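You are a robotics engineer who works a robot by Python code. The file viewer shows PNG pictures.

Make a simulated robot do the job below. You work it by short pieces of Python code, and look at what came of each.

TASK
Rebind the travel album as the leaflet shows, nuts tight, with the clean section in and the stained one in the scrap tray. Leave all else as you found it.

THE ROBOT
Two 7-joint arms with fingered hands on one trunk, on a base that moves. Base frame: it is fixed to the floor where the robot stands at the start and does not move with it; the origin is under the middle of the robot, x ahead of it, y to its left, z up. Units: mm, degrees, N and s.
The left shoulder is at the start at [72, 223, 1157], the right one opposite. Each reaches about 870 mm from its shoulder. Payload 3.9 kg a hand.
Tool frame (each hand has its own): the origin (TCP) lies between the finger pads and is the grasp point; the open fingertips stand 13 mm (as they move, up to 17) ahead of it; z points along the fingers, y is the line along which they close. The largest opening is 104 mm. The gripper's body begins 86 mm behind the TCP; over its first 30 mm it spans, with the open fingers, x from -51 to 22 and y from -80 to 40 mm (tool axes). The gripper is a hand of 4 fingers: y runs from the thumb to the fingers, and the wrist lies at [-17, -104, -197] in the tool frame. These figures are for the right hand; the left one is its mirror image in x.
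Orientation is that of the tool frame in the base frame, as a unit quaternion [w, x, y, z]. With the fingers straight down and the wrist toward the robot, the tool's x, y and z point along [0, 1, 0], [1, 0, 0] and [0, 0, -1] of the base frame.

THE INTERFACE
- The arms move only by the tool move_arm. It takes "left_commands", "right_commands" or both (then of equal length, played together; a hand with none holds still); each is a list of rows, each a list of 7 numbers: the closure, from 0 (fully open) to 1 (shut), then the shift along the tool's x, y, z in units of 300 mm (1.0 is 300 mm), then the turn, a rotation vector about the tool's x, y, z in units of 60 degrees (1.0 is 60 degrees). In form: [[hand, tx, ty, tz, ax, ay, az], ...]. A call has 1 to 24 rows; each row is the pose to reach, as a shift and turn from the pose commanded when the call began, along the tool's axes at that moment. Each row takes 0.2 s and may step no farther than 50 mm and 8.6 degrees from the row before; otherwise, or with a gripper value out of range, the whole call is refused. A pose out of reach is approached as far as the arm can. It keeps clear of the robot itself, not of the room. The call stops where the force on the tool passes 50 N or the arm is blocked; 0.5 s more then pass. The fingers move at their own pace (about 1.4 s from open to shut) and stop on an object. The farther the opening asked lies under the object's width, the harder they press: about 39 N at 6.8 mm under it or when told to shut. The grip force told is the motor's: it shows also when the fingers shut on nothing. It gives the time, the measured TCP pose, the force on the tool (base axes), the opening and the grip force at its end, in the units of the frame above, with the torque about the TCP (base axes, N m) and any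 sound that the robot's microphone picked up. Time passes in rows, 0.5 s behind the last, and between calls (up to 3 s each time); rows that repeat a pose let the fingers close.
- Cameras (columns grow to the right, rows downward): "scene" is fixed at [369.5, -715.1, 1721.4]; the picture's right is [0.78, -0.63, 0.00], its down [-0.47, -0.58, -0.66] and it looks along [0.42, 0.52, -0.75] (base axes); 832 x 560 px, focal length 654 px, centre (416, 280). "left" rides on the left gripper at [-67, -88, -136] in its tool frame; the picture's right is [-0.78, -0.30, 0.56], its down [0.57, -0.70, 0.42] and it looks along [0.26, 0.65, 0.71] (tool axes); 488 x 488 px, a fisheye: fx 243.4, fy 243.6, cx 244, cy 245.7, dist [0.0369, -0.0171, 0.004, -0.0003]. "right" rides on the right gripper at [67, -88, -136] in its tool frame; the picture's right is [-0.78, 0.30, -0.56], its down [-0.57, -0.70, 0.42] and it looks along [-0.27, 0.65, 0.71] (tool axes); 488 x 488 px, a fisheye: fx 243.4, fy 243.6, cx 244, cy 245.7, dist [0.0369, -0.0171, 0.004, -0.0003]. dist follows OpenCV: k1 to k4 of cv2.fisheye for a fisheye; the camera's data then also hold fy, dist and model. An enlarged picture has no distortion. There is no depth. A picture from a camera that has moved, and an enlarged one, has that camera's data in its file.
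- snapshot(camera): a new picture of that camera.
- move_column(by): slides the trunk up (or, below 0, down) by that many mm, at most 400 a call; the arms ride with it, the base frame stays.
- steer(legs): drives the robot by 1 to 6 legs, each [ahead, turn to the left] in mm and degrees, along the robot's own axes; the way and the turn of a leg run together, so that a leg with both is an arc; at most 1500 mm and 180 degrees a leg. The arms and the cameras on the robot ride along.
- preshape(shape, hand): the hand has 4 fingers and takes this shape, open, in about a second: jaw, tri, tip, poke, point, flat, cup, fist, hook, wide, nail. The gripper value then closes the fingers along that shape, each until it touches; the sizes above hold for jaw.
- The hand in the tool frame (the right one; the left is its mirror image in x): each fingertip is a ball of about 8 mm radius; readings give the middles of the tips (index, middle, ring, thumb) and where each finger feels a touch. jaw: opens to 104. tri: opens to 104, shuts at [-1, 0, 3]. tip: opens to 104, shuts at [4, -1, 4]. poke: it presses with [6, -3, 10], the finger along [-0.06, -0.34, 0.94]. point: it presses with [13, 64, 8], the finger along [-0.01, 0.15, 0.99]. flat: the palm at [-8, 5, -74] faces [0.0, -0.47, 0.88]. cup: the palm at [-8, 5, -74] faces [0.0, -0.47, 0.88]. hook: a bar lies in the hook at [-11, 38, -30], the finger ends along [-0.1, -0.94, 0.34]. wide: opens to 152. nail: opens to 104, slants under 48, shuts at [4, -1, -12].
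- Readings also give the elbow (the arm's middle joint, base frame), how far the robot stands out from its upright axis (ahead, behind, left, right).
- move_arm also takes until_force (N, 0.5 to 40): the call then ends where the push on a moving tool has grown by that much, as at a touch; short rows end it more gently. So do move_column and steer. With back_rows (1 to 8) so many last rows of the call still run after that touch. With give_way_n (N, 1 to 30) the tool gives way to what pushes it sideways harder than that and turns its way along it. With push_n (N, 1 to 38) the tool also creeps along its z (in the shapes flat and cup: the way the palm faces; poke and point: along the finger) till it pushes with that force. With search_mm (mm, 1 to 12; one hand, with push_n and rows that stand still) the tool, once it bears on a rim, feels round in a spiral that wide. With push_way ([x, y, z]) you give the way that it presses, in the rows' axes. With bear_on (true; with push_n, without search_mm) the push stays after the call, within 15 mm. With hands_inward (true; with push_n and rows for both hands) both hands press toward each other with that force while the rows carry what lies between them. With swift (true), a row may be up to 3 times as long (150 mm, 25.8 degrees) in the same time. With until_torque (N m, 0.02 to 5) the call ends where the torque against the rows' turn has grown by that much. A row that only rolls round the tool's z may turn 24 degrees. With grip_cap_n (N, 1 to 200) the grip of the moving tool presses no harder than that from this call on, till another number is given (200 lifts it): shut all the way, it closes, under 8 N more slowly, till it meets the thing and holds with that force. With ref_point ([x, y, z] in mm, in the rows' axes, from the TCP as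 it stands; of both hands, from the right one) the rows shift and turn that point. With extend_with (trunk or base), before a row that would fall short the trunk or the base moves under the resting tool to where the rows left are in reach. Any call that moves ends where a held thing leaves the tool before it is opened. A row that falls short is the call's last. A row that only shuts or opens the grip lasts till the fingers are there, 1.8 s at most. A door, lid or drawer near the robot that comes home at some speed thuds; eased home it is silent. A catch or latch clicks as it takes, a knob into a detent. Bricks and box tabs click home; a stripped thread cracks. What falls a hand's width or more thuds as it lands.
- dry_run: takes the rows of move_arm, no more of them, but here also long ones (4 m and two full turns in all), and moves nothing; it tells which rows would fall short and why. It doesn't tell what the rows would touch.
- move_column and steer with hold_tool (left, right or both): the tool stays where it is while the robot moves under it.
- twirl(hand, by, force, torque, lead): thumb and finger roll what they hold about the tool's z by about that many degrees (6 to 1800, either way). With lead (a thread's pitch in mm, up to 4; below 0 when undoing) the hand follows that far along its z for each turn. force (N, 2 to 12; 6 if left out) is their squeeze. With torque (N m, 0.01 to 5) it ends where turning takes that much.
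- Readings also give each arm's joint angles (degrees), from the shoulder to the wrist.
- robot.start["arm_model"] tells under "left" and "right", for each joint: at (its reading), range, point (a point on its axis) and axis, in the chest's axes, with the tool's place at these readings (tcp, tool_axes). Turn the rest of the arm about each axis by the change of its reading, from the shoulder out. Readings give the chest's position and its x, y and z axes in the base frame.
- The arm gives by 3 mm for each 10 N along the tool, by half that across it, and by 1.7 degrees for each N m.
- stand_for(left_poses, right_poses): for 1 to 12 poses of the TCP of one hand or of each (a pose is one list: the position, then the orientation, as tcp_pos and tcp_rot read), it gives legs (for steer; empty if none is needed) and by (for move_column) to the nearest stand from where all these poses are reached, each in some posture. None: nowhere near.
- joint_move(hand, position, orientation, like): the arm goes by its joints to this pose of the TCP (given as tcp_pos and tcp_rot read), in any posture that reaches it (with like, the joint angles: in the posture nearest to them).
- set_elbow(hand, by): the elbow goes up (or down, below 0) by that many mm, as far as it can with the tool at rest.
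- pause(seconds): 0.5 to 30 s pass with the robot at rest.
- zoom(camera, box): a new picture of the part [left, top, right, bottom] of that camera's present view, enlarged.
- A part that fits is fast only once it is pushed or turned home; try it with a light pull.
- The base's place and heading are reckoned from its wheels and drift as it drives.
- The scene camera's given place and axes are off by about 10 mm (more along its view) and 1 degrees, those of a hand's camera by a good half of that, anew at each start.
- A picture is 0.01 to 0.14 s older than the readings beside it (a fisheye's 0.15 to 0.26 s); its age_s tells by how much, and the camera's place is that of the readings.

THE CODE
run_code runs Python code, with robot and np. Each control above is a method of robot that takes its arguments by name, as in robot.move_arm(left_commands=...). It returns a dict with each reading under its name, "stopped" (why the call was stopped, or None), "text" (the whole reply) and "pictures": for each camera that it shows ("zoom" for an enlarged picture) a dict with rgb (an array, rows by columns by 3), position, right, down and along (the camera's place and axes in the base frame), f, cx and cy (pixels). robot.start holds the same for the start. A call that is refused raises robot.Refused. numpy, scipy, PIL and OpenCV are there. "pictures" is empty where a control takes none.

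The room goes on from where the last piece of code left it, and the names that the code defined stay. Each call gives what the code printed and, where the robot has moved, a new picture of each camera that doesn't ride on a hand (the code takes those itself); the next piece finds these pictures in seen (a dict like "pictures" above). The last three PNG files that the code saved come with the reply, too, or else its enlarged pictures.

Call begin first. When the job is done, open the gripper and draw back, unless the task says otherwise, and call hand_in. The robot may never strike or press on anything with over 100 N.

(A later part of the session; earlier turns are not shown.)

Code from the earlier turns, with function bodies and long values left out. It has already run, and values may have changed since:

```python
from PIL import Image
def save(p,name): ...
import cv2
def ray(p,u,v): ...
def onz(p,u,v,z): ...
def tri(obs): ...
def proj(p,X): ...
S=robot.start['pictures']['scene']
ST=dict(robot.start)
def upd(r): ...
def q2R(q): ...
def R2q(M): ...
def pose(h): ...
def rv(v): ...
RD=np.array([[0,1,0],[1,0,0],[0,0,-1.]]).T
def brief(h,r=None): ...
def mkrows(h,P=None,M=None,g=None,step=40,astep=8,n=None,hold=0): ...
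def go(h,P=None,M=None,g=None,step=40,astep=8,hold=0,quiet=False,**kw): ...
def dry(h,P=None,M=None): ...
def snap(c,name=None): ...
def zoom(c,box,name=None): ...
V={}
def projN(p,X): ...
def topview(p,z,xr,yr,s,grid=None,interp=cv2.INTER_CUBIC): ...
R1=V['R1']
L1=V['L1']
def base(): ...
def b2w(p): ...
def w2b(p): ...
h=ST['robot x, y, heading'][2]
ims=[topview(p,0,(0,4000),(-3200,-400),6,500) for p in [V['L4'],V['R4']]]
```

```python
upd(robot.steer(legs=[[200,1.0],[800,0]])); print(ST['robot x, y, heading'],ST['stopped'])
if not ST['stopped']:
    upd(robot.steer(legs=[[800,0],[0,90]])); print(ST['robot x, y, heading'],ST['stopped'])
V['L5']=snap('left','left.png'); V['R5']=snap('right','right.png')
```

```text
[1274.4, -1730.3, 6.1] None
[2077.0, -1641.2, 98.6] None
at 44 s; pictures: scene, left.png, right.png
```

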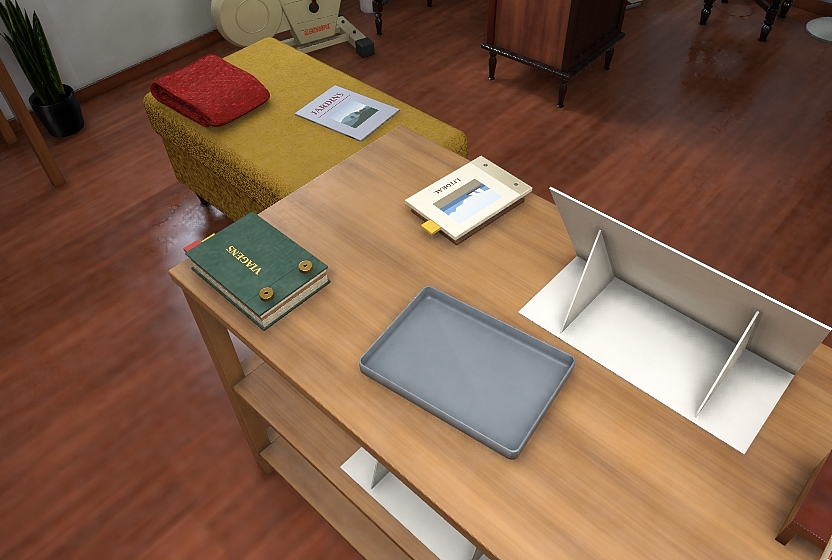

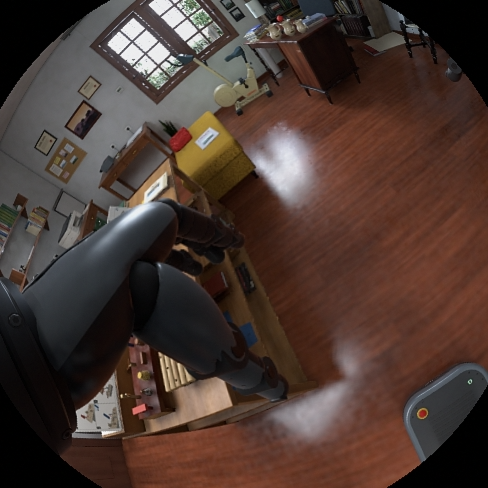

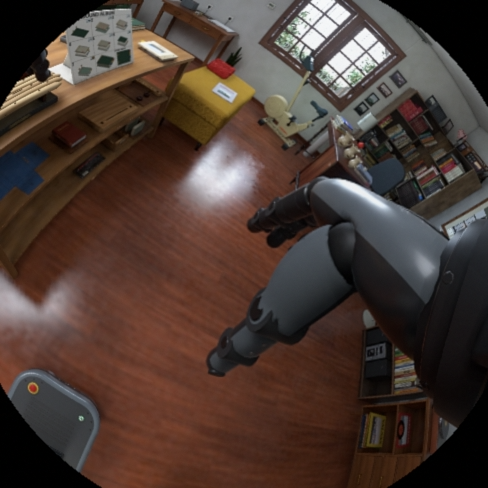

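```python
upd(robot.steer(legs=[[0,-3],[1250,0],[0,90]])); print(ST['robot x, y, heading'],ST['stopped'])
V['L6']=snap('left','left.png'); V['R6']=snap('right','right.png')
```

```text
[1951.0, -359.7, -172.4] None
at 55 s; pictures: scene, left.png, right.png
```

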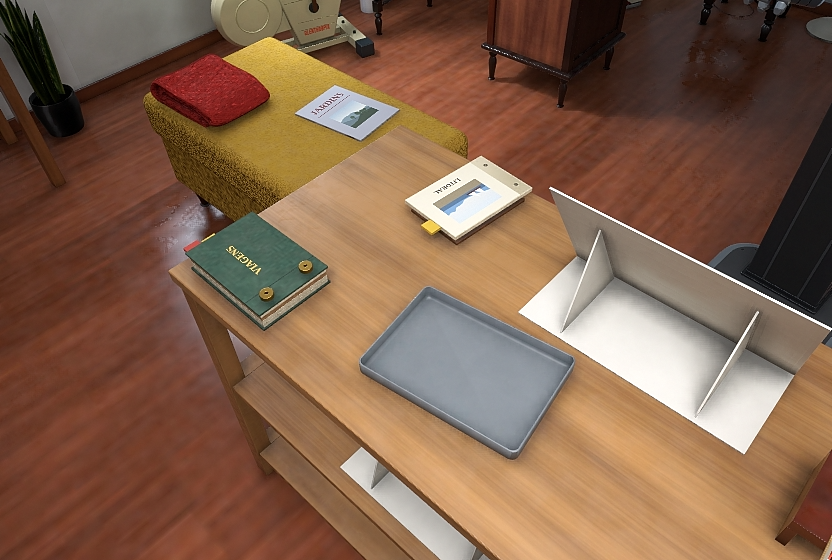

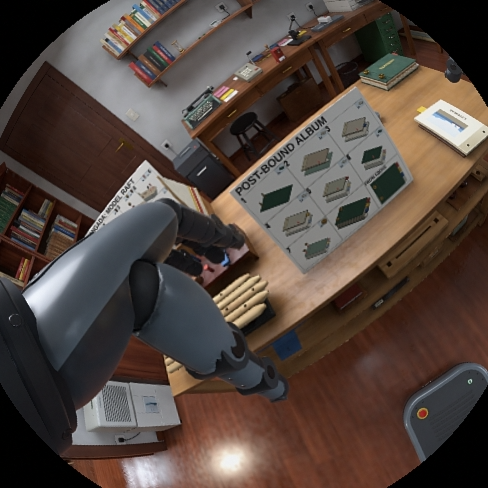

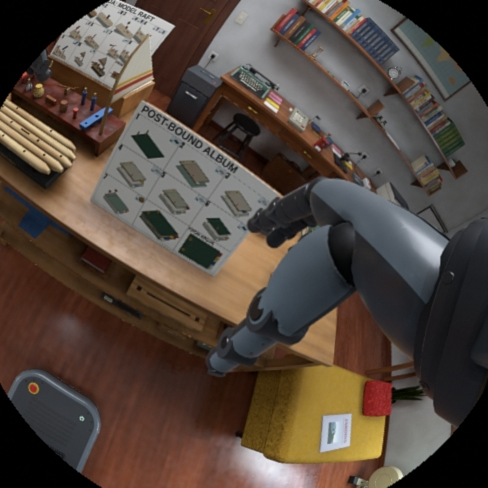

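```python
L6,R6=V['L6'],V['R6']
TL=tri([(L6,230,191),(R6,142,100)]);BL=tri([(L6,304,273),(R6,92,202)]);BR=tri([(L6,414,179),(R6,215,275)])
print(TL,BL,BR)
upd(robot.move_column(by=-180)); brief('left')
L=snap('left','left.png')
TLp,BLp,BRp=TL[0],BL[0],BR[0]
ex=BRp-BLp; ey=BLp-TLp
def leaf(c,a0,a1,b0,b1,W=900):
    p=snap(c)
    cs=np.array([proj(p,TLp+a*ex+b*ey) for a in (a0,a1) for b in (b0,b1)])
    ce=(cs.max(0)+cs.min(0))/2; s=(cs.max(0)-cs.min(0)).max()/2*1.05
    z=zoom(c,[max(0,ce[0]-s),max(0,ce[1]-s),min(488,ce[0]+s),min(488,ce[1]+s)])
    H=int(W*(b1-b0)*np.linalg.norm(ey)/((a1-a0)*np.linalg.norm(ex)))
    A,B=np.meshgrid(np.linspace(a0,a1,W),np.linspace(b0,b1,H))
    u,v=projN(z,TLp+A[...,None]*ex+B[...,None]*ey)
    return cv2.remap(np.ascontiguousarray(z['rgb']),u.astype(np.float32),v.astype(np.float32),cv2.INTER_CUBIC)
Image.fromarray(leaf('left',-0.03,1.03,-0.03,1.03,1200)).save('leaf.png')
```

```text
(array([1107.1, -689.5, 1081.6]), [5.307074915714954, 5.307074915715185]) (array([1240.1, -659.8,  796.7]), [6.380506164646979, 6.380506164647451]) (array([1182. , -256. ,  856.5]), [8.65109994730879, 8.651099947308941])
left t 57.9 pos [1490.3 -600.5 1101. ] z [0.0, -0.0, -1.0] y [-0.99, -0.14, 0.0] F [-0.3, 0.1, -1.0] T [-0.01, -0.03, -0.02] w 103.6 gf 0.1 stop None
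at 58 s; pictures: scene, left.png, leaf.png
```

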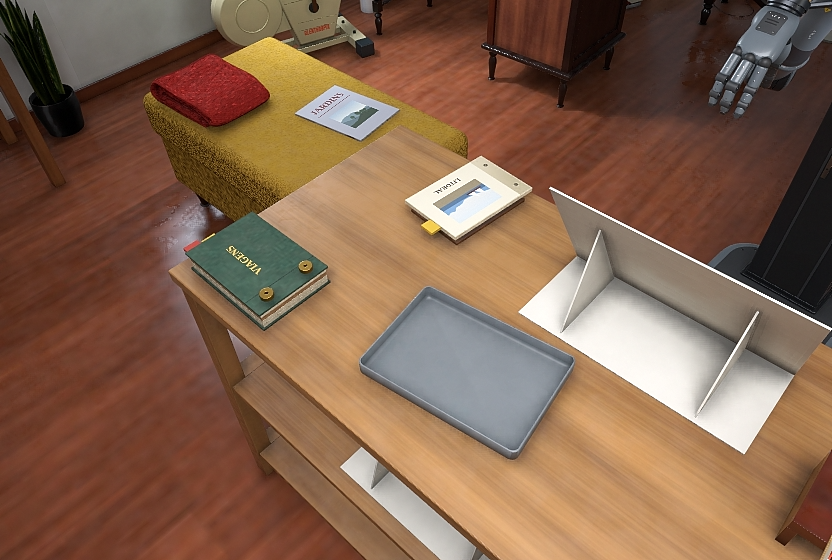

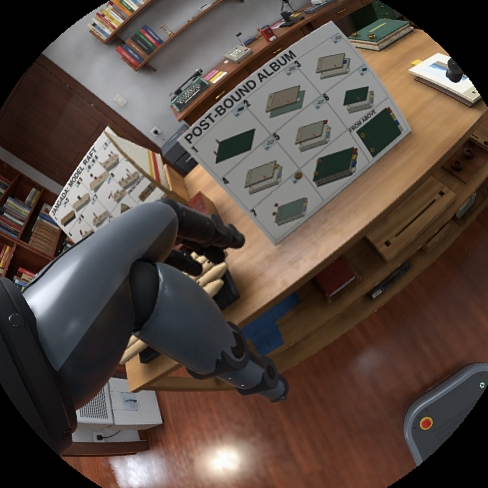

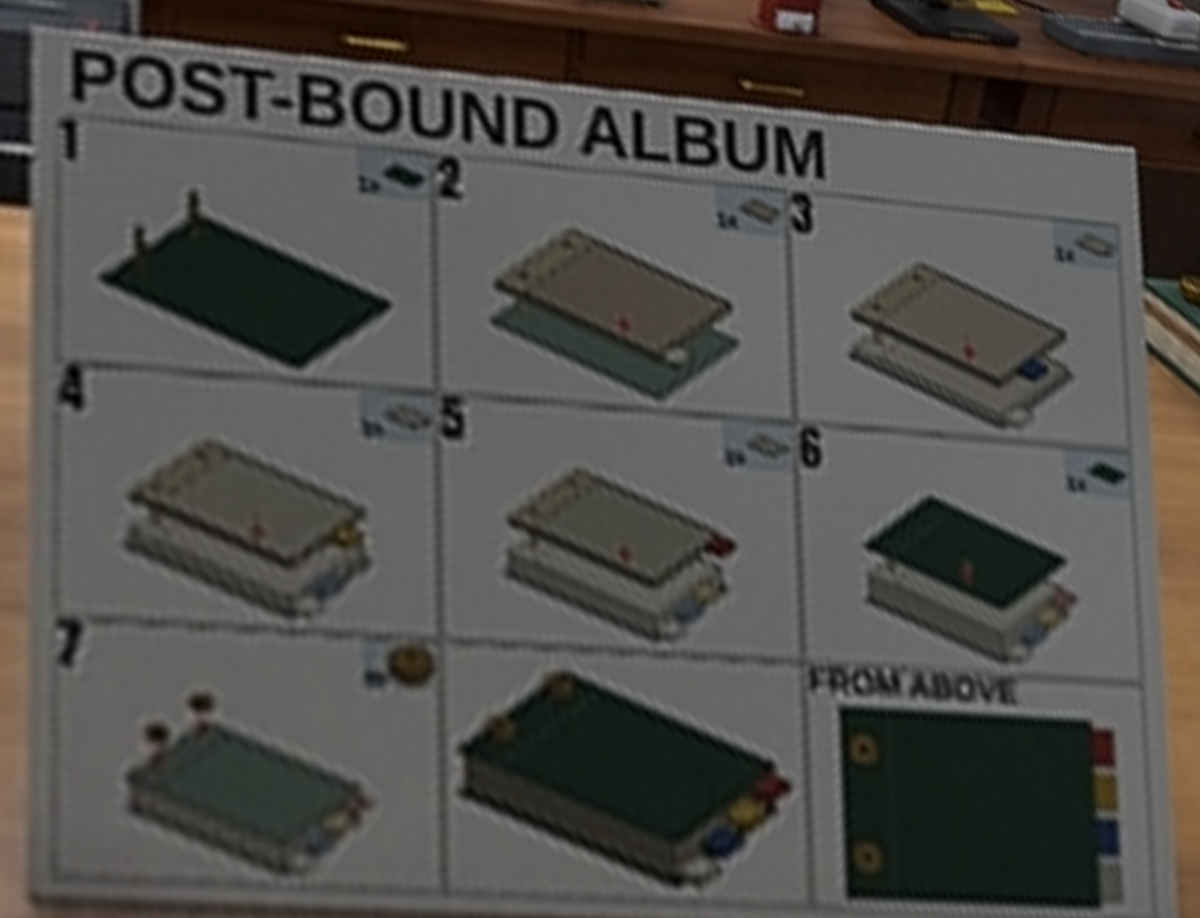

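```python
def gam(im,g=0.65): return (255*(im/255.)**g).astype(np.uint8)
a=leaf('left',0,0.52,0.05,0.6,800); b=leaf('left',0.48,1.02,0.05,0.6,800)
c=leaf('left',0,0.52,0.5,1.05,800); d=leaf('left',0.48,1.02,0.5,1.05,800)
h=min(x.shape[0] for x in (a,b,c,d))
Image.fromarray(gam(np.vstack([np.hstack([a[:h],b[:h]]),np.hstack([c[:h],d[:h]])]))).save('leaf.png')
z=zoom('left',[340,0,425,85],'z1.png')
```

```text
at 58 s; pictures: leaf.png, z1.png
```

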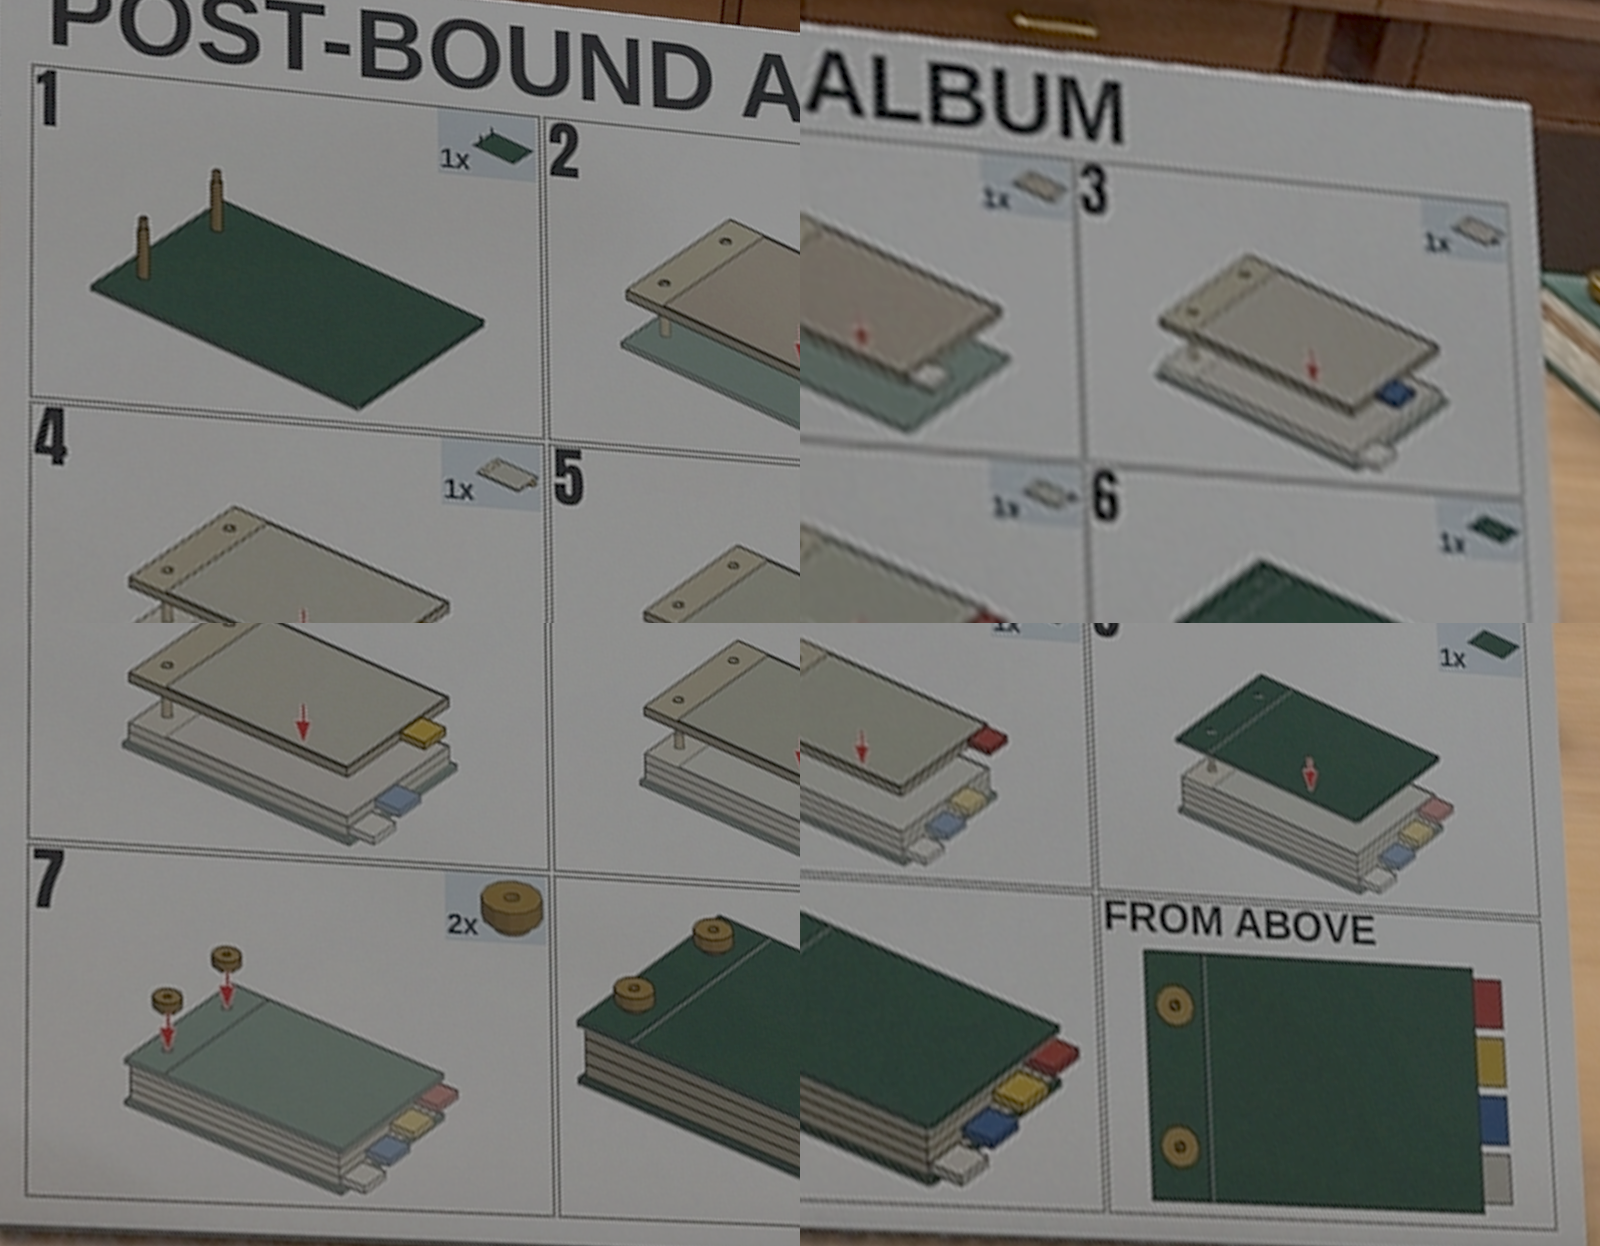

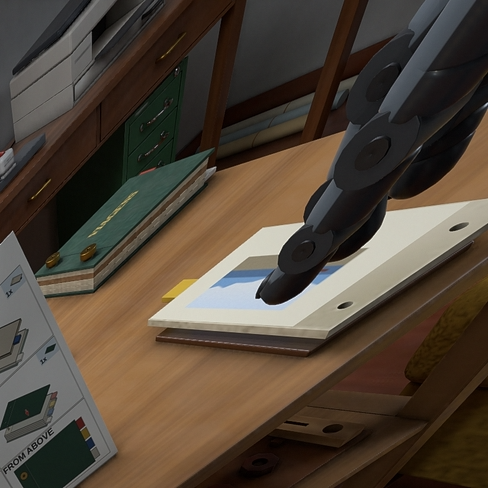

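```python
Z1=zoom('scene',[390,140,550,248],'z1.png'); Z2=zoom('scene',[175,205,355,335],'z2.png')
print(Z1['rgb'].shape,Z2['rgb'].shape)
for z in (800,820,840):
    c=[onz(S,u,v,z) for u,v in [(405,201),(481,156),(532,187),(457,238)]]
    print(z,c,[round(np.linalg.norm(c[i]-c[(i+1)%4]),1) for i in range(4)])
for z in (820,840,860):
    c=[onz(S,u,v,z) for u,v in [(185,254),(252,212),(328,267),(263,316)]]
    print(z,c,[round(np.linalg.norm(c[i]-c[(i+1)%4]),1) for i in range(4)])
```

```text
(560, 832, 3) (560, 832, 3)
800 [array([1005.4,  112.1,  800. ]), array([1234.4,  124.4,  800. ]), array([1247.1,  -24.2,  800. ]), array([1017.8,  -40.4,  800. ])] [np.float64(229.4), np.float64(149.1), np.float64(229.9), np.float64(153.0)]
820 [array([991.6,  94.2, 820. ]), array([1215.7,  106.2,  820. ]), array([1228.1,  -39.2,  820. ]), array([1003.7,  -55. ,  820. ])] [np.float64(224.4), np.float64(145.9), np.float64(224.9), np.float64(149.7)]
840 [array([977.7,  76.2, 840. ]), array([1196.9,   87.9,  840. ]), array([1209. ,  -54.2,  840. ]), array([989.6, -69.7, 840. ])] [np.float64(219.4), np.float64(142.7), np.float64(219.9), np.float64(146.4)]
820 [array([569.6, 238.5, 820. ]), array([728.4, 262.9, 820. ]), array([763.9,  38.7, 820. ]), array([609.3,  12.3, 820. ])] [np.float64(160.6), np.float64(227.0), np.float64(156.8), np.float64(229.7)]
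840 [array([565.1, 217.4, 840. ]), array([720.4, 241.2, 840. ]), array([755.1,  22. , 840. ]), array([604. ,  -3.9, 840. ])] [np.float64(157.1), np.float64(222.0), np.float64(153.3), np.float64(224.6)]
860 [array([560.7, 196.2, 860. ]), array([712.4, 219.5, 860. ]), array([746.4,   5.2, 860. ]), array([598.7, -20. , 860. ])] [np.float64(153.5), np.float64(216.9), np.float64(149.8), np.float64(219.5)]
at 58 s; pictures: z1.png, z2.png
```

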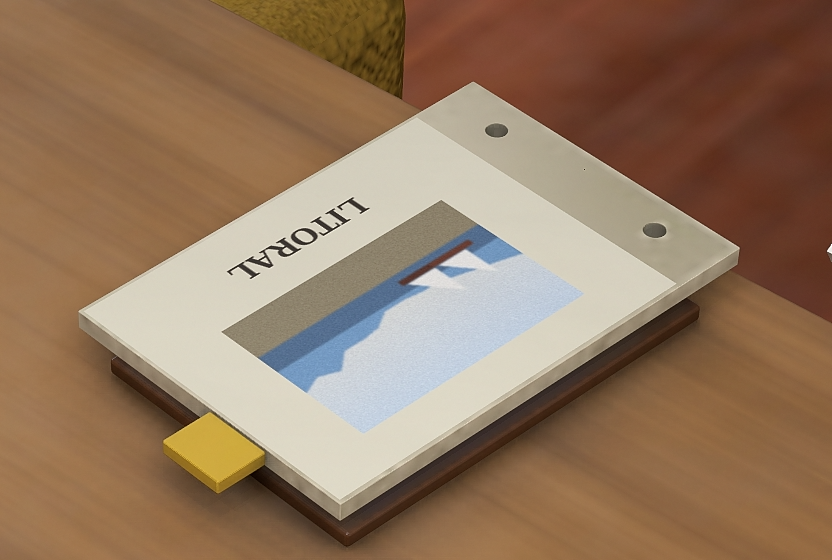

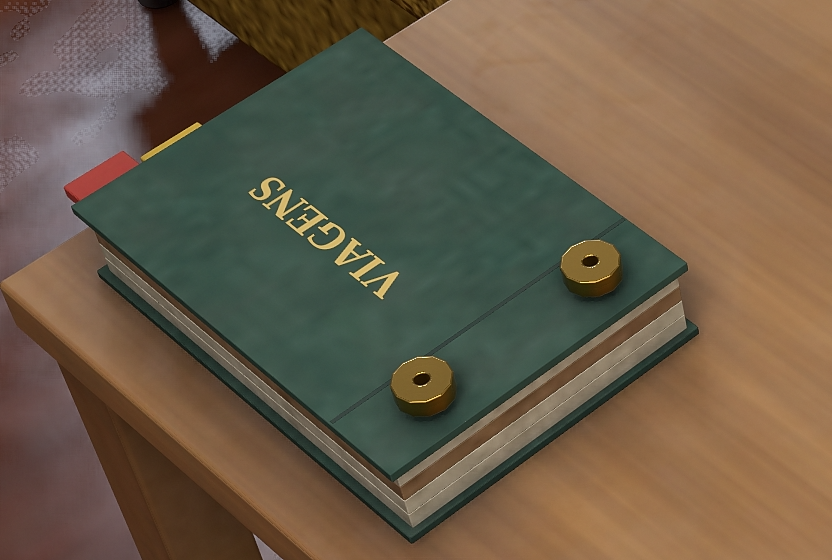

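```python
print(dry('right',[1480,120,960],pose('right')[1]))
go('right',[1480,120,960])
R=snap('right','right.png')
c=proj(R,[1130,30,815]); print(c)
z=zoom('right',[c[0]-70,c[1]-70,c[0]+70,c[1]+70],'z1.png')
```

```text
every row is in reach
right fingertips at the last pose, as now bent (base frame): [[1423.0, 100.0, 955.0], [1419.0, 122.0, 954.0], [1415.0, 146.0, 958.0], [1539.0, 128.0, 957.0]]
right t 60.8 pos [1479.4  117.9  959.3] z [0.0, -0.0, -1.0] y [-0.99, -0.14, 0.0] F [0.0, 0.1, 0.7] T [0.06, 0.0, 0.0] w 103.7 gf 0.1 stop None
[242.4 160.5]
at 61 s; pictures: scene, right.png, z1.png
```

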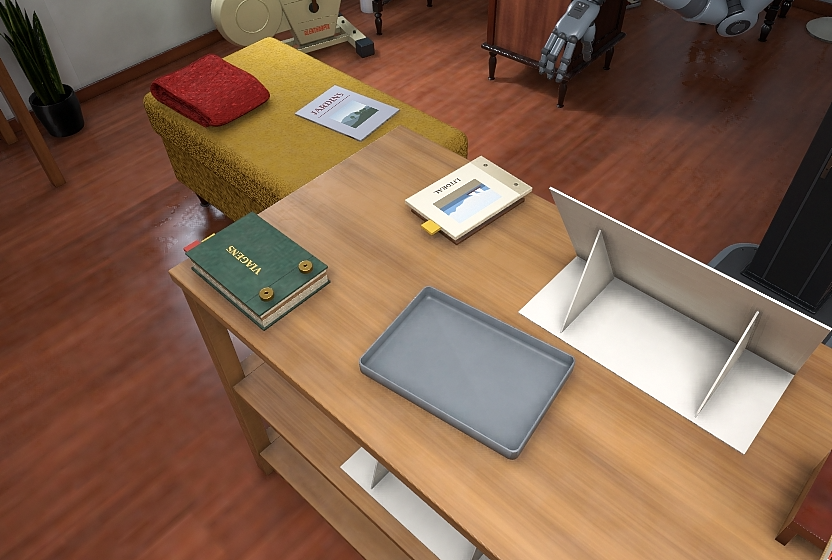

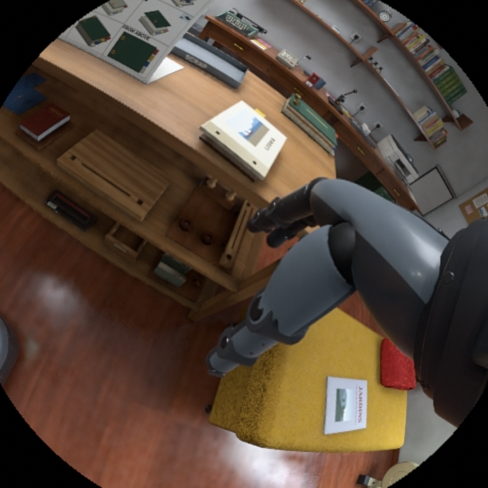

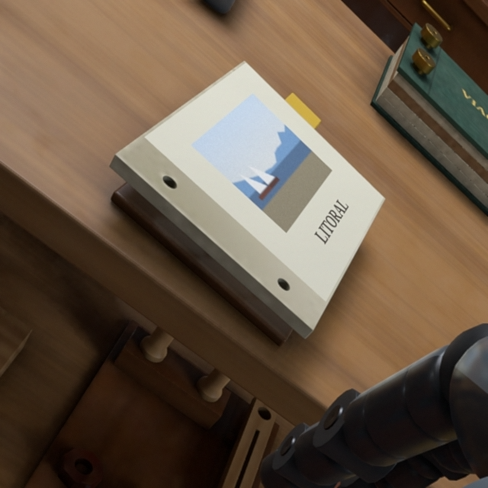

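```python
Ra=R; Za=z
print(dry('right',[1480,120,730],pose('right')[1]))
go('right',[1480,120,730])
R=snap('right','right.png')
c=proj(R,[1150,40,815]); print(c)
z=zoom('right',[c[0]-65,max(0,c[1]-65),c[0]+65,max(0,c[1]-65)+130],'z1.png'); Zb=z
```

```text
every row is in reach
right fingertips at the last pose, as now bent (base frame): [[1423.0, 102.0, 726.0], [1419.0, 125.0, 725.0], [1416.0, 148.0, 729.0], [1540.0, 130.0, 728.0]]
right t 62.6 pos [1480.2  121.7  728.2] z [0.0, -0.0, -1.0] y [-0.99, -0.14, 0.0] F [0.8, 0.0, 0.0] T [-0.03, -0.02, 0.0] w 103.7 gf 0.1 stop None
[319.7  81.8]
at 63 s; pictures: scene, right.png, z1.png
```

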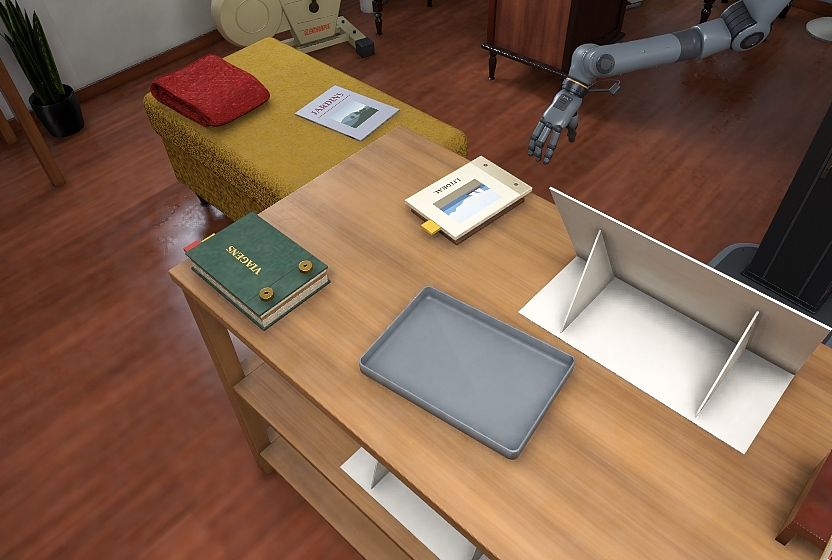

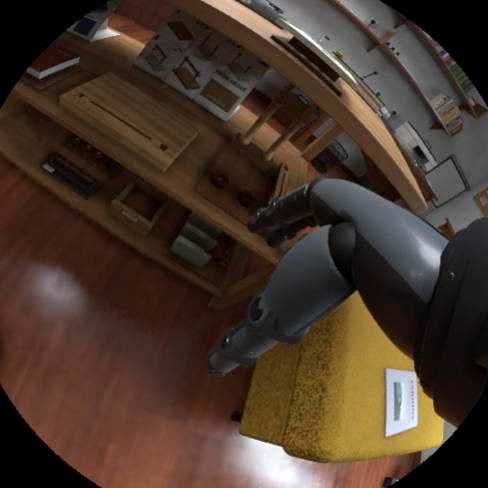

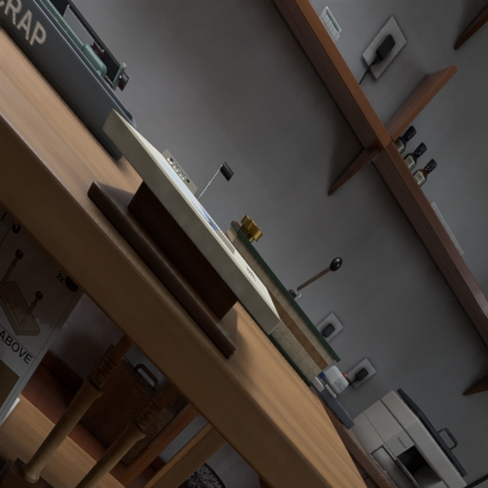

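```python
a=tri([(Za,114,153),(Zb,114,110)]); b=tri([(Za,311,332),(Zb,280,320)]); print(a,b,np.linalg.norm(a[0]-b[0]))
a2=tri([(Za,110,165),(Zb,104,128)]); b2=tri([(Za,306,339),(Zb,269,333)]); print(a2,b2)
zz=(a[0][2]+b[0][2])/2
c=[onz(Za,u,v,zz) for u,v in [(114,153),(311,332),(385,197),(244,61)]]
print(c,[round(np.linalg.norm(c[i]-c[(i+1)%4]),1) for i in range(4)])
h1,h2=onz(Za,169.5,182,zz),onz(Za,284,285,zz); print(h1,h2,np.linalg.norm(h1-h2))
print('base',tri([(Za,111,198),(Zb,88,194)]),tri([(Za,283,343),(Zb,228,358)]))
go('right',[1480,120,1080])
```

```text
(array([1201.6,  -63.3,  856.4]), [1.1449899298712443, 1.1449899298712212]) (array([1189.7,   86.1,  857.2]), [0.1888765667569786, 0.18887656675695783]) 149.87238658608553
(array([1201.3,  -63. ,  848.5]), [0.45468512132554867, 0.45468512132554173]) (array([1186.6,   87.1,  849.3]), [0.1401493187068458, 0.14014931870685082])
[array([1202.6,  -64.1,  856.8]), array([1189. ,   86. ,  856.8]), array([963. ,  63. , 856.8]), array([983.7, -85.6, 856.8])] [np.float64(150.7), np.float64(227.1), np.float64(150.0), np.float64(219.9)]
[1182.6  -34.8  856.8] [1172.7   54.5  856.8] 89.87035499776549
base (array([1186.7,  -58.2,  822.6]), [0.5837641687106598, 0.5837641687104206]) (array([1168.2,   79.2,  823.1]), [0.25280250356146233, 0.2528025035614538])
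right t 65.0 pos [1481.3  120.  1080.3] z [0.0, -0.0, -1.0] y [-0.99, -0.14, 0.0] F [0.7, 0.1, -0.1] T [-0.01, 0.03, -0.01] w 103.7 gf 0.0 stop None
at 65 s; pictures: scene
```

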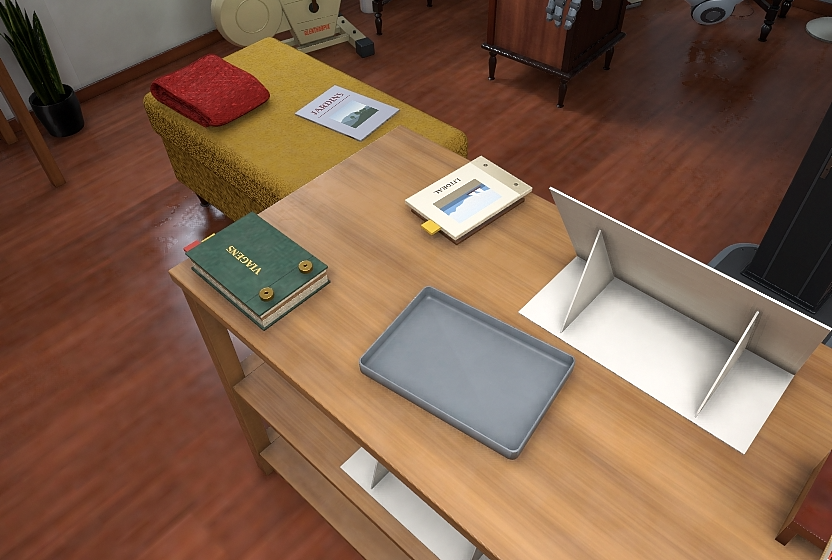

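```python
upd(robot.move_column(by=60))
o,Mb=base()
go('right',b2w([490,-170,1160]),Mb@RD); go('left',b2w([490,170,1160]),Mb@RD)
def wrap(a): return (a+180)%360-180
def drive_to(x,y,hd,rev=False):
    x0,y0,h0=ST['robot x, y, heading']; d=np.hypot(x-x0,y-y0); a=np.degrees(np.arctan2(y-y0,x-x0))
    if rev: a+=180; d=-d
    legs=[[0,float(wrap(a-h0))],[float(d),0]]
    upd(robot.steer(legs=legs))
    if not ST['stopped']: upd(robot.steer(legs=[[0,float(wrap(hd-ST['robot x, y, heading'][2]))]]))
    print(ST['robot x, y, heading'],ST['stopped'])
drive_to(1880,76,185.5)
for sh in ['tip','nail','tri','flat','hook','point','poke','wide','jaw']:
    upd(robot.preshape(shape=sh,hand='right')); print(sh,ST['right_fingertips'],ST['right_grip_width'])
```

```text
right t 68.8 pos [1441.9 -255.1 1160.9] z [0.0, -0.0, -1.0] y [-0.99, -0.14, 0.0] F [0.0, 1.4, 0.2] T [-0.02, 0.02, -0.04] w 103.7 gf 0.0 stop None
left t 69.6 pos [1487.5 -594.1 1159. ] z [-0.0, 0.0, -1.0] y [-0.99, -0.13, 0.0] F [0.3, -0.6, 0.6] T [0.0, 0.02, 0.0] w 103.6 gf 0.0 stop None
[1877.1, 81.0, -173.1] None
tip [[11.7, 58.5, 3.4], [-10.9, -2.7, -43.7], [-29.6, -6.8, -48.2], [0.1, -60.3, 1.0]] 98.2
nail [[11.7, 58.5, 3.4], [-10.4, -3.2, -44.9], [-30.6, -7.0, -54.1], [0.1, -60.3, 1.0]] 98.2
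tri [[12.0, 59.3, 3.3], [-10.5, 53.9, 4.0], [-30.6, -7.0, -54.1], [0.1, -60.3, 1.0]] 101.1
flat [[15.9, 92.7, -21.3], [-10.8, 101.0, -15.6], [-38.0, 92.2, -17.7], [48.7, 51.8, -44.9]] 0.1
hook [[11.0, 36.4, -13.3], [-10.3, 40.6, -8.2], [-32.5, 32.5, -15.7], [49.8, 47.7, -42.3]] 39.9
point [[13.1, 64.7, -1.3], [-10.6, -7.1, -51.3], [-29.9, -9.1, -54.9], [21.8, 34.8, -27.6]] 0.0
poke [[5.7, -7.5, 0.0], [-10.9, -3.1, -43.1], [-29.7, -6.3, -51.2], [17.3, 1.2, -34.3]] 0.0
wide [[14.8, 78.5, -10.7], [-10.7, 78.2, -10.5], [-35.9, 73.2, -10.6], [0.9, -80.4, -10.9]] 143.3
jaw [[11.8, 60.0, 2.0], [-10.6, 63.1, 2.7], [-35.0, 62.4, -1.2], [-0.2, -61.1, 1.1]] 101.4
at 90 s; pictures: scene
```

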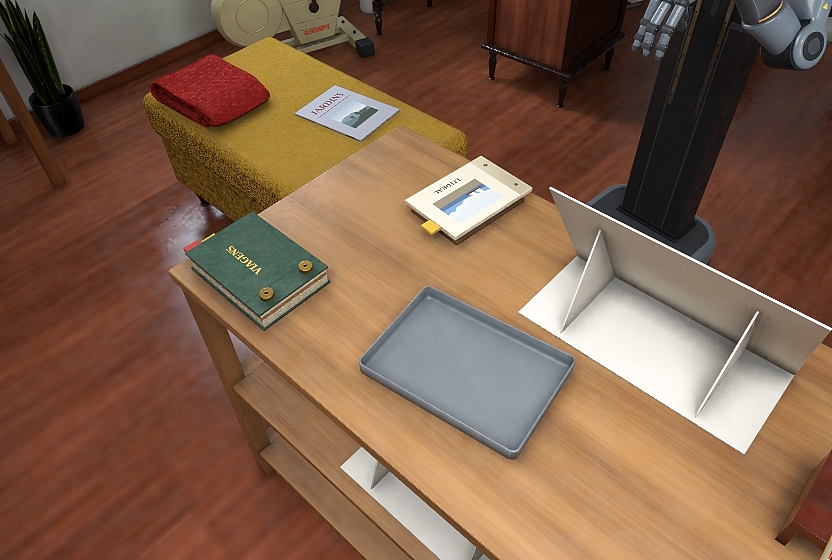

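```python
upd(robot.preshape(shape='tip',hand='right')); upd(robot.preshape(shape='tip',hand='left'))
upd(robot.steer(legs=[[0,-1.4],[270,0]])); print(ST['robot x, y, heading'],ST['stopped'])
upd(robot.move_column(by=-60))
o,Mb=base()
go('right',b2w([490,-150,1000]),Mb@RD); go('left',b2w([490,150,1000]),Mb@RD)
L=snap('left','left.png'); R=snap('right','right.png')
print(ST['left_fingertips'],ST['right_fingertips'],ST['left_joint angles'],ST['right_joint angles'],ST['chest position'])
```

```text
[1610.0, 59.2, -174.8] None
right t 96.3 pos [1106.8  164.6  998.5] z [-0.0, -0.0, -1.0] y [-1.0, -0.09, 0.0] F [0.8, -0.1, -0.5] T [0.03, -0.01, 0.0] w 97.8 gf 0.1 stop None
left t 97.4 pos [1137.9 -134.4  999.1] z [0.0, -0.0, -1.0] y [-1.0, -0.09, -0.0] F [-0.3, -0.7, -0.2] T [0.02, -0.02, 0.01] w 98.3 gf 0.1 stop None
[[-12.3, 58.0, 3.1], [10.5, -3.6, -45.3], [30.6, -6.2, -53.9], [-0.3, -60.3, 0.5]] [[11.7, 57.5, 2.9], [-11.5, -3.7, -46.1], [-29.0, -6.7, -53.2], [-0.5, -59.7, 0.7]] [5.3, 18.5, -26.5, 131.2, -0.5, -95.5, 33.2] [8.8, 32.2, -30.1, 132.9, 8.5, -92.5, 44.7] [1606.5, 57.8, 1277.1]
at 98 s; pictures: scene, left.png, right.png
```

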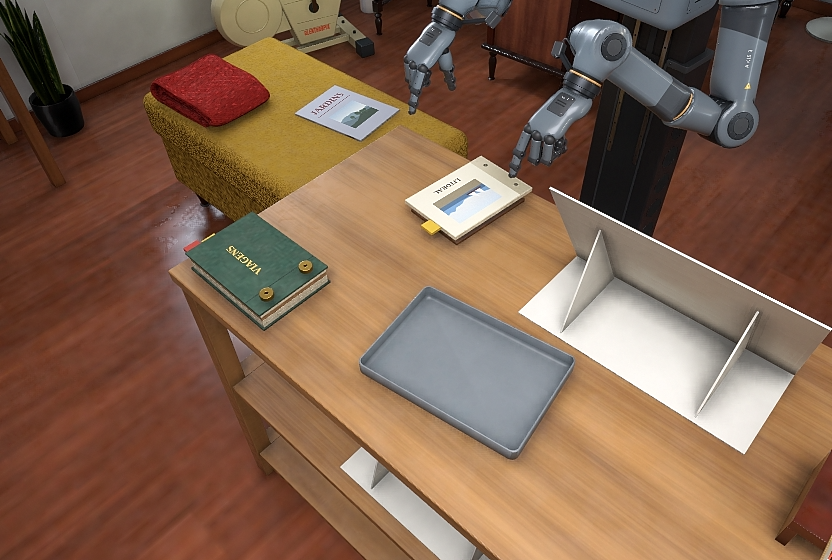

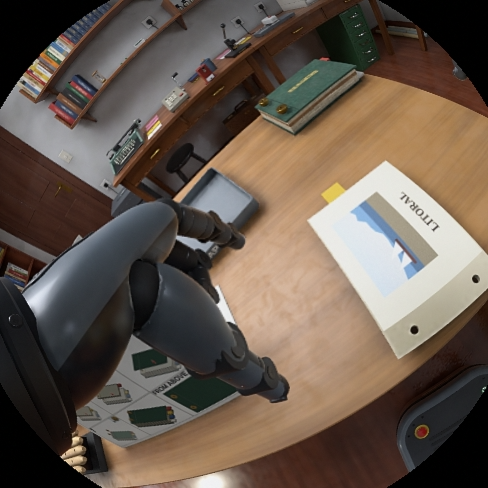

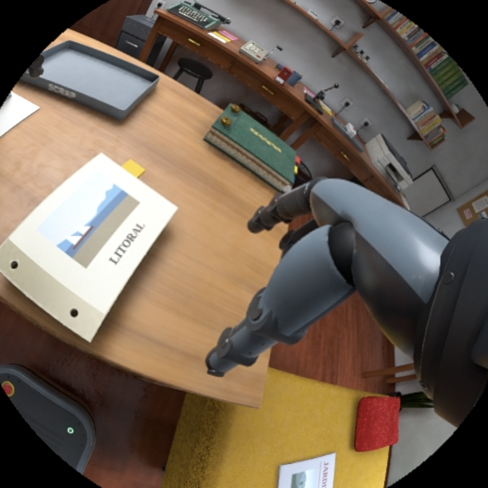

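```python
def zoom_at(c,pts,margin=1.1,minw=82,name=None):
    p=snap(c)
    cs=np.array([proj(p,X) for X in pts]); ce=(cs.max(0)+cs.min(0))/2
    s=max(minw/2,(cs.max(0)-cs.min(0)).max()/2*margin); s=min(s,243)
    ce=np.clip(ce,s,488-s)
    return p,zoom(c,[ce[0]-s,ce[1]-s,ce[0]+s,ce[1]+s],name)
cs=[tri([(L,*a),(R,*b)]) for a,b in [((399,359),(0,245)),((308,219),(102,153)),((386,161),(177,208))]]
print(cs); print(tri([(L,414,329.5),(R,14,265)]),tri([(L,476,279),(R,74,313)]))
SEC=np.array([[1202,-64,857],[1189,86,857],[968,64,857],[982,-86,857.]])
CAL={'left':[],'right':[]}
def calposes(h,lst):
    s=1 if h=='right' else -1
    o,Mb=base()
    for (dx,dy,z,yaw,pit,rol) in lst:
        P=b2w([dx,-s*dy,z]); M=Mb@rv([0,0,s*yaw])@rv([0,pit,0])@rv([s*rol,0,0])@RD
        t=dry(h,P,M)
        if not t.startswith('every'): print('skip',t[:150]); continue
        go(h,P,M,quiet=True)
        if ST['stopped']: print(ST['stopped']); break
        upd(robot.pause(seconds=0.6))
        CAL[h].append(zoom_at(h,SEC))
go('left',b2w([430,190,1060]))
calposes('right',[(490,150,1000,0,0,0),(430,100,950,0,0,0),(420,120,980,30,0,0),(470,170,980,55,0,0),(450,60,1000,-25,0,0),(520,100,960,0,20,0),(420,110,1020,0,-20,0),(470,70,960,10,0,20),(470,130,1000,10,0,-20),(470,110,1080,0,10,0)])
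go('right',b2w([430,-200,1060]),Mb@RD)
Image.fromarray(np.vstack([np.hstack([cv2.resize(z['rgb'],(300,300)) for p,z in (CAL['right']+CAL['right'])[i:i+5]]) for i in (0,5)])).save('a.png')
```

```text
[(array([1198.3,  -54.6,  867.8]), [18.531757366965202, 18.531757366965245]), (array([985.3, -78.6, 849.8]), [6.085183794755497, 6.085183794755343]), (array([978. ,  69.5, 857.6]), [5.758551191109957, 5.7585511911100795])]
(array([1188.6,  -29.1,  852.4]), [7.440148507864523, 7.440148507864231]) (array([1179.9,   60.5,  854. ]), [7.840907804888534, 7.8409078048884995])
left t 101.7 pos [1198.1 -169.7 1058.9] z [-0.0, 0.0, -1.0] y [-1.0, -0.09, 0.0] F [0.1, -0.2, -0.6] T [0.02, 0.0, 0.01] w 98.3 gf 0.1 stop None
right t 126.3 pos [1162.5  219.9 1059.5] z [0.0, -0.0, -1.0] y [-1.0, -0.09, -0.0] F [0.3, -0.6, -0.4] T [-0.03, -0.02, 0.01] w 97.8 gf 0.0 stop None
at 126 s; pictures: scene, a.png
```

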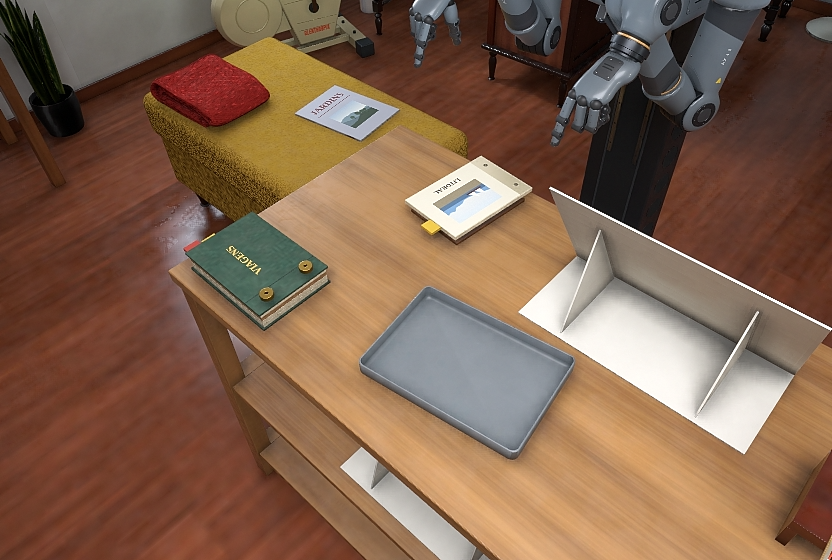

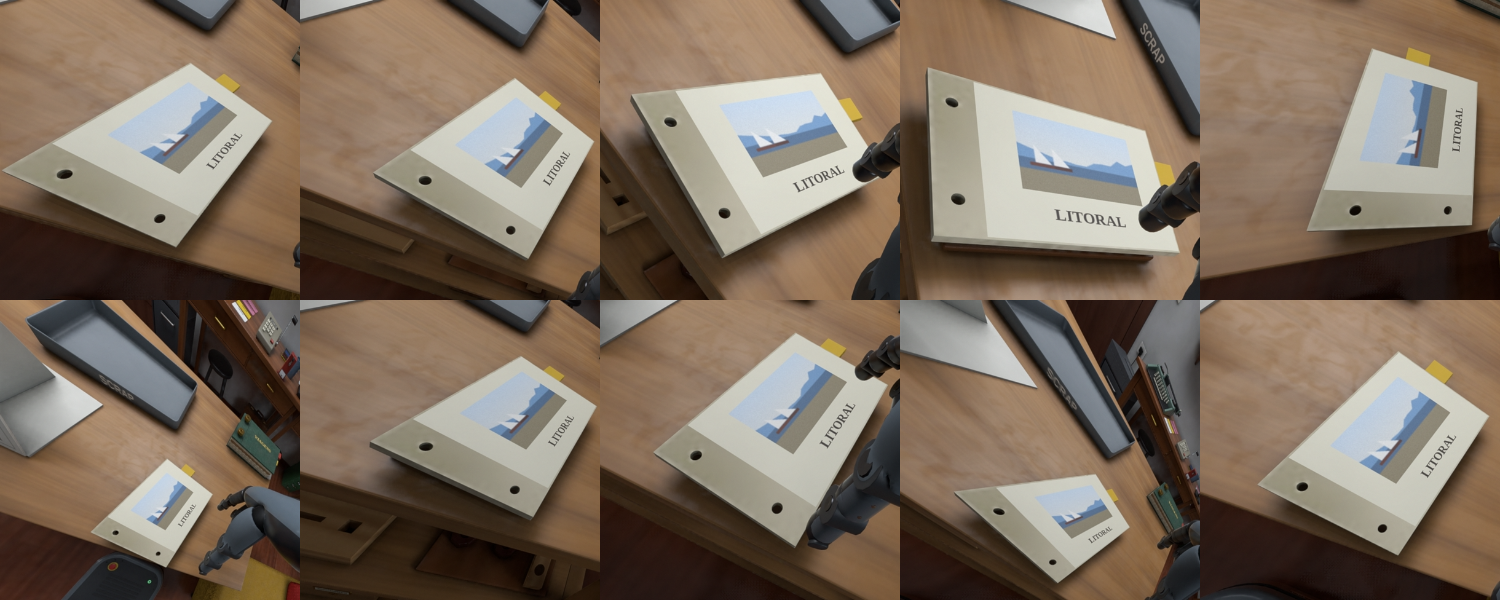

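```python
print('leaflet edge in robot axes',w2b(BRp),w2b(BRp-ey))
calposes('left',[(470,130,1000,0,0,0),(430,100,950,0,0,0),(420,120,980,30,0,0),(430,130,990,50,0,0),(450,60,1000,-25,0,0),(490,80,960,0,20,0),(420,110,1020,0,-20,0),(450,80,960,10,0,20),(440,90,1000,10,0,-15),(470,110,1080,0,10,0)])
go('left',b2w([470,130,1000]),Mb@RD)
Image.fromarray(np.vstack([np.hstack([cv2.resize(z['rgb'],(300,300)) for p,z in (CAL['left']+CAL['left'])[i:i+5]]) for i in (0,5)])).save('a.png')
```

```text
leaflet edge in robot axes [454.8 275.1 856.5] [ 590.   292.6 1141.4]
left t 152.4 pos [1154.  -112.  1000.1] z [0.0, 0.01, -1.0] y [-1.0, -0.09, -0.0] F [0.1, -0.3, -0.5] T [0.02, 0.0, 0.02] w 98.3 gf 0.0 stop None
at 152 s; pictures: scene, a.png
```

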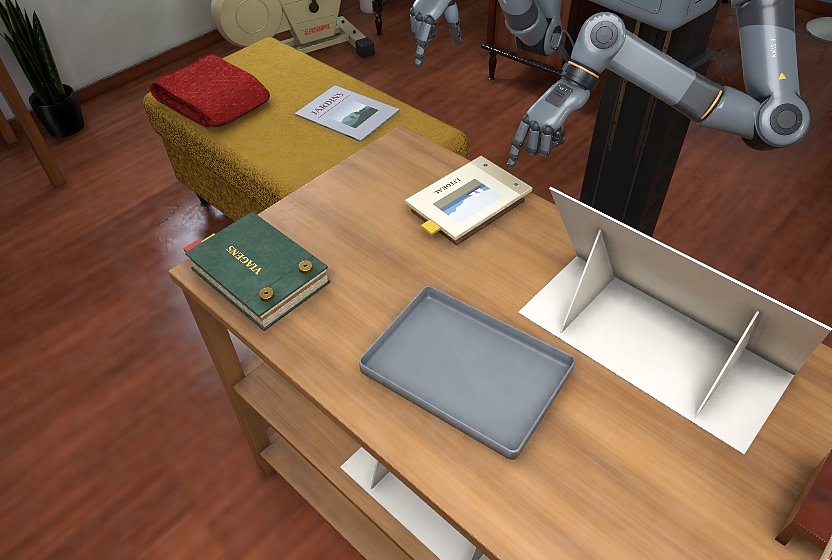

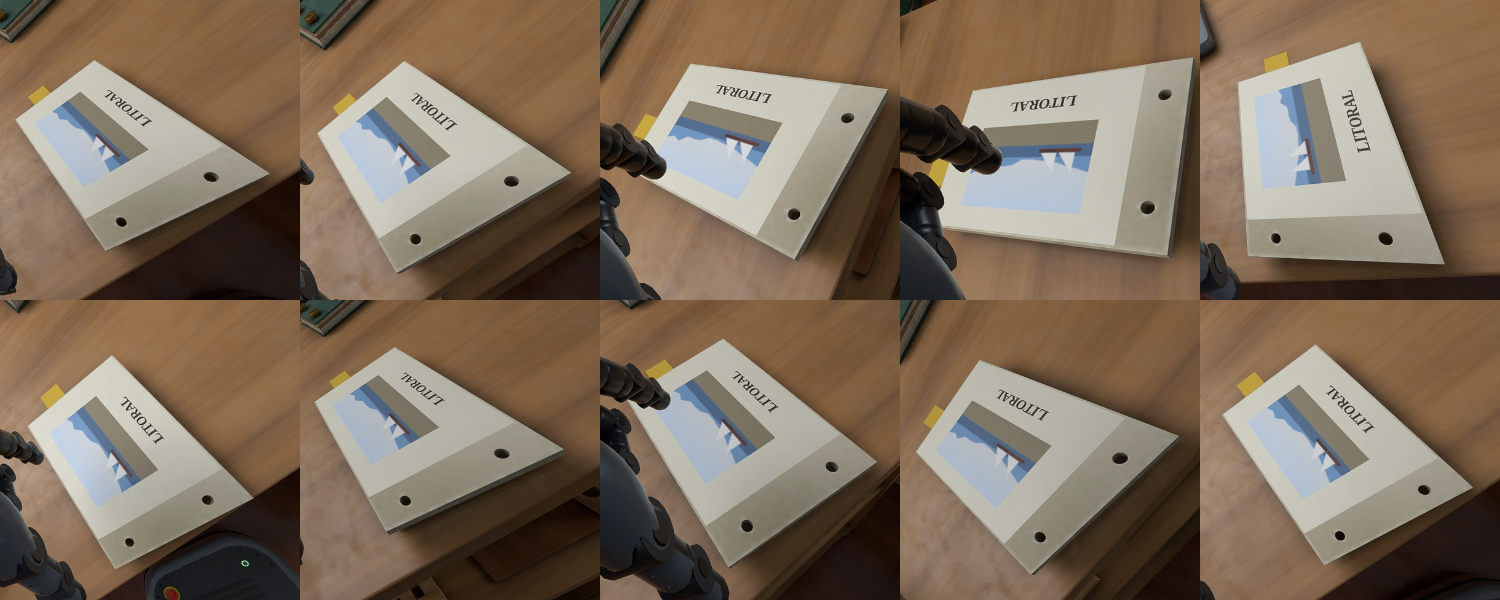

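```python
from scipy.optimize import least_squares
import pickle
DEL={'left':np.zeros(6),'right':np.zeros(6)}
def cor(p,h,d=None):
    d=DEL[h] if d is None else d
    M=p['tcp'][1]; Q=M@rv(d[3:])@M.T
    q=dict(p); q['position']=p['position']+M@d[:3]
    for k in ('right','down','along'): q[k]=Q@p[k]
    return q
XR,YR,SS=(930,1240),(-120,130),0.4
def tv2w(r,c,z=857,XR=XR,YR=YR,s=SS): return np.array([XR[1]-r*s,YR[1]-c*s,z])
ref=topview(CAL['left'][9][1],857,XR,YR,SS)
ims=[topview(z,857,XR,YR,SS) for h in ('left','right') for p,z in CAL[h]]
Image.fromarray(np.hstack([ref,ims[0],ims[12]])).save('a.png')
print({k:v for k,v in CAL['left'][0][1].items() if k!='rgb'})
print({k:v for k,v in CAL['left'][0][0].items() if k!='rgb'})
```

```text
{'position': array([1234.6,  -38.9, 1137.5]), 'right': array([ 0.2,  0.8, -0.6]), 'down': array([ 0.8, -0.5, -0.4]), 'along': array([-0.6, -0.3, -0.7]), 'f': 336.0, 'cx': -43.3, 'cy': 229.7, 'age_s': 0.241, 'tcp': (array([1152.6, -115.1, 1001.4]), array([[ 0.1, -1. ,  0. ],
       [-1. , -0.1, -0. ],
       [ 0. , -0. , -1. ]]))}
{'position': array([1234.6,  -38.8, 1137.5]), 'right': array([ 0.2,  0.8, -0.6]), 'down': array([ 0.8, -0.5, -0.4]), 'along': array([-0.6, -0.3, -0.7]), 'f': 243.4, 'cx': 244.0, 'cy': 245.7, 'fy': 243.6, 'dist': array([ 0., -0.,  0., -0.]), 'model': 'fisheye', 'age_s': 0.214, 'tcp': (array([1152.6, -115.1, 1001.4]), array([[ 0.1, -1. ,  0. ],
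       [-1. , -0.1, -0. ],
       [ 0. , -0. , -1. ]]))}
at 152 s; pictures: a.png
```

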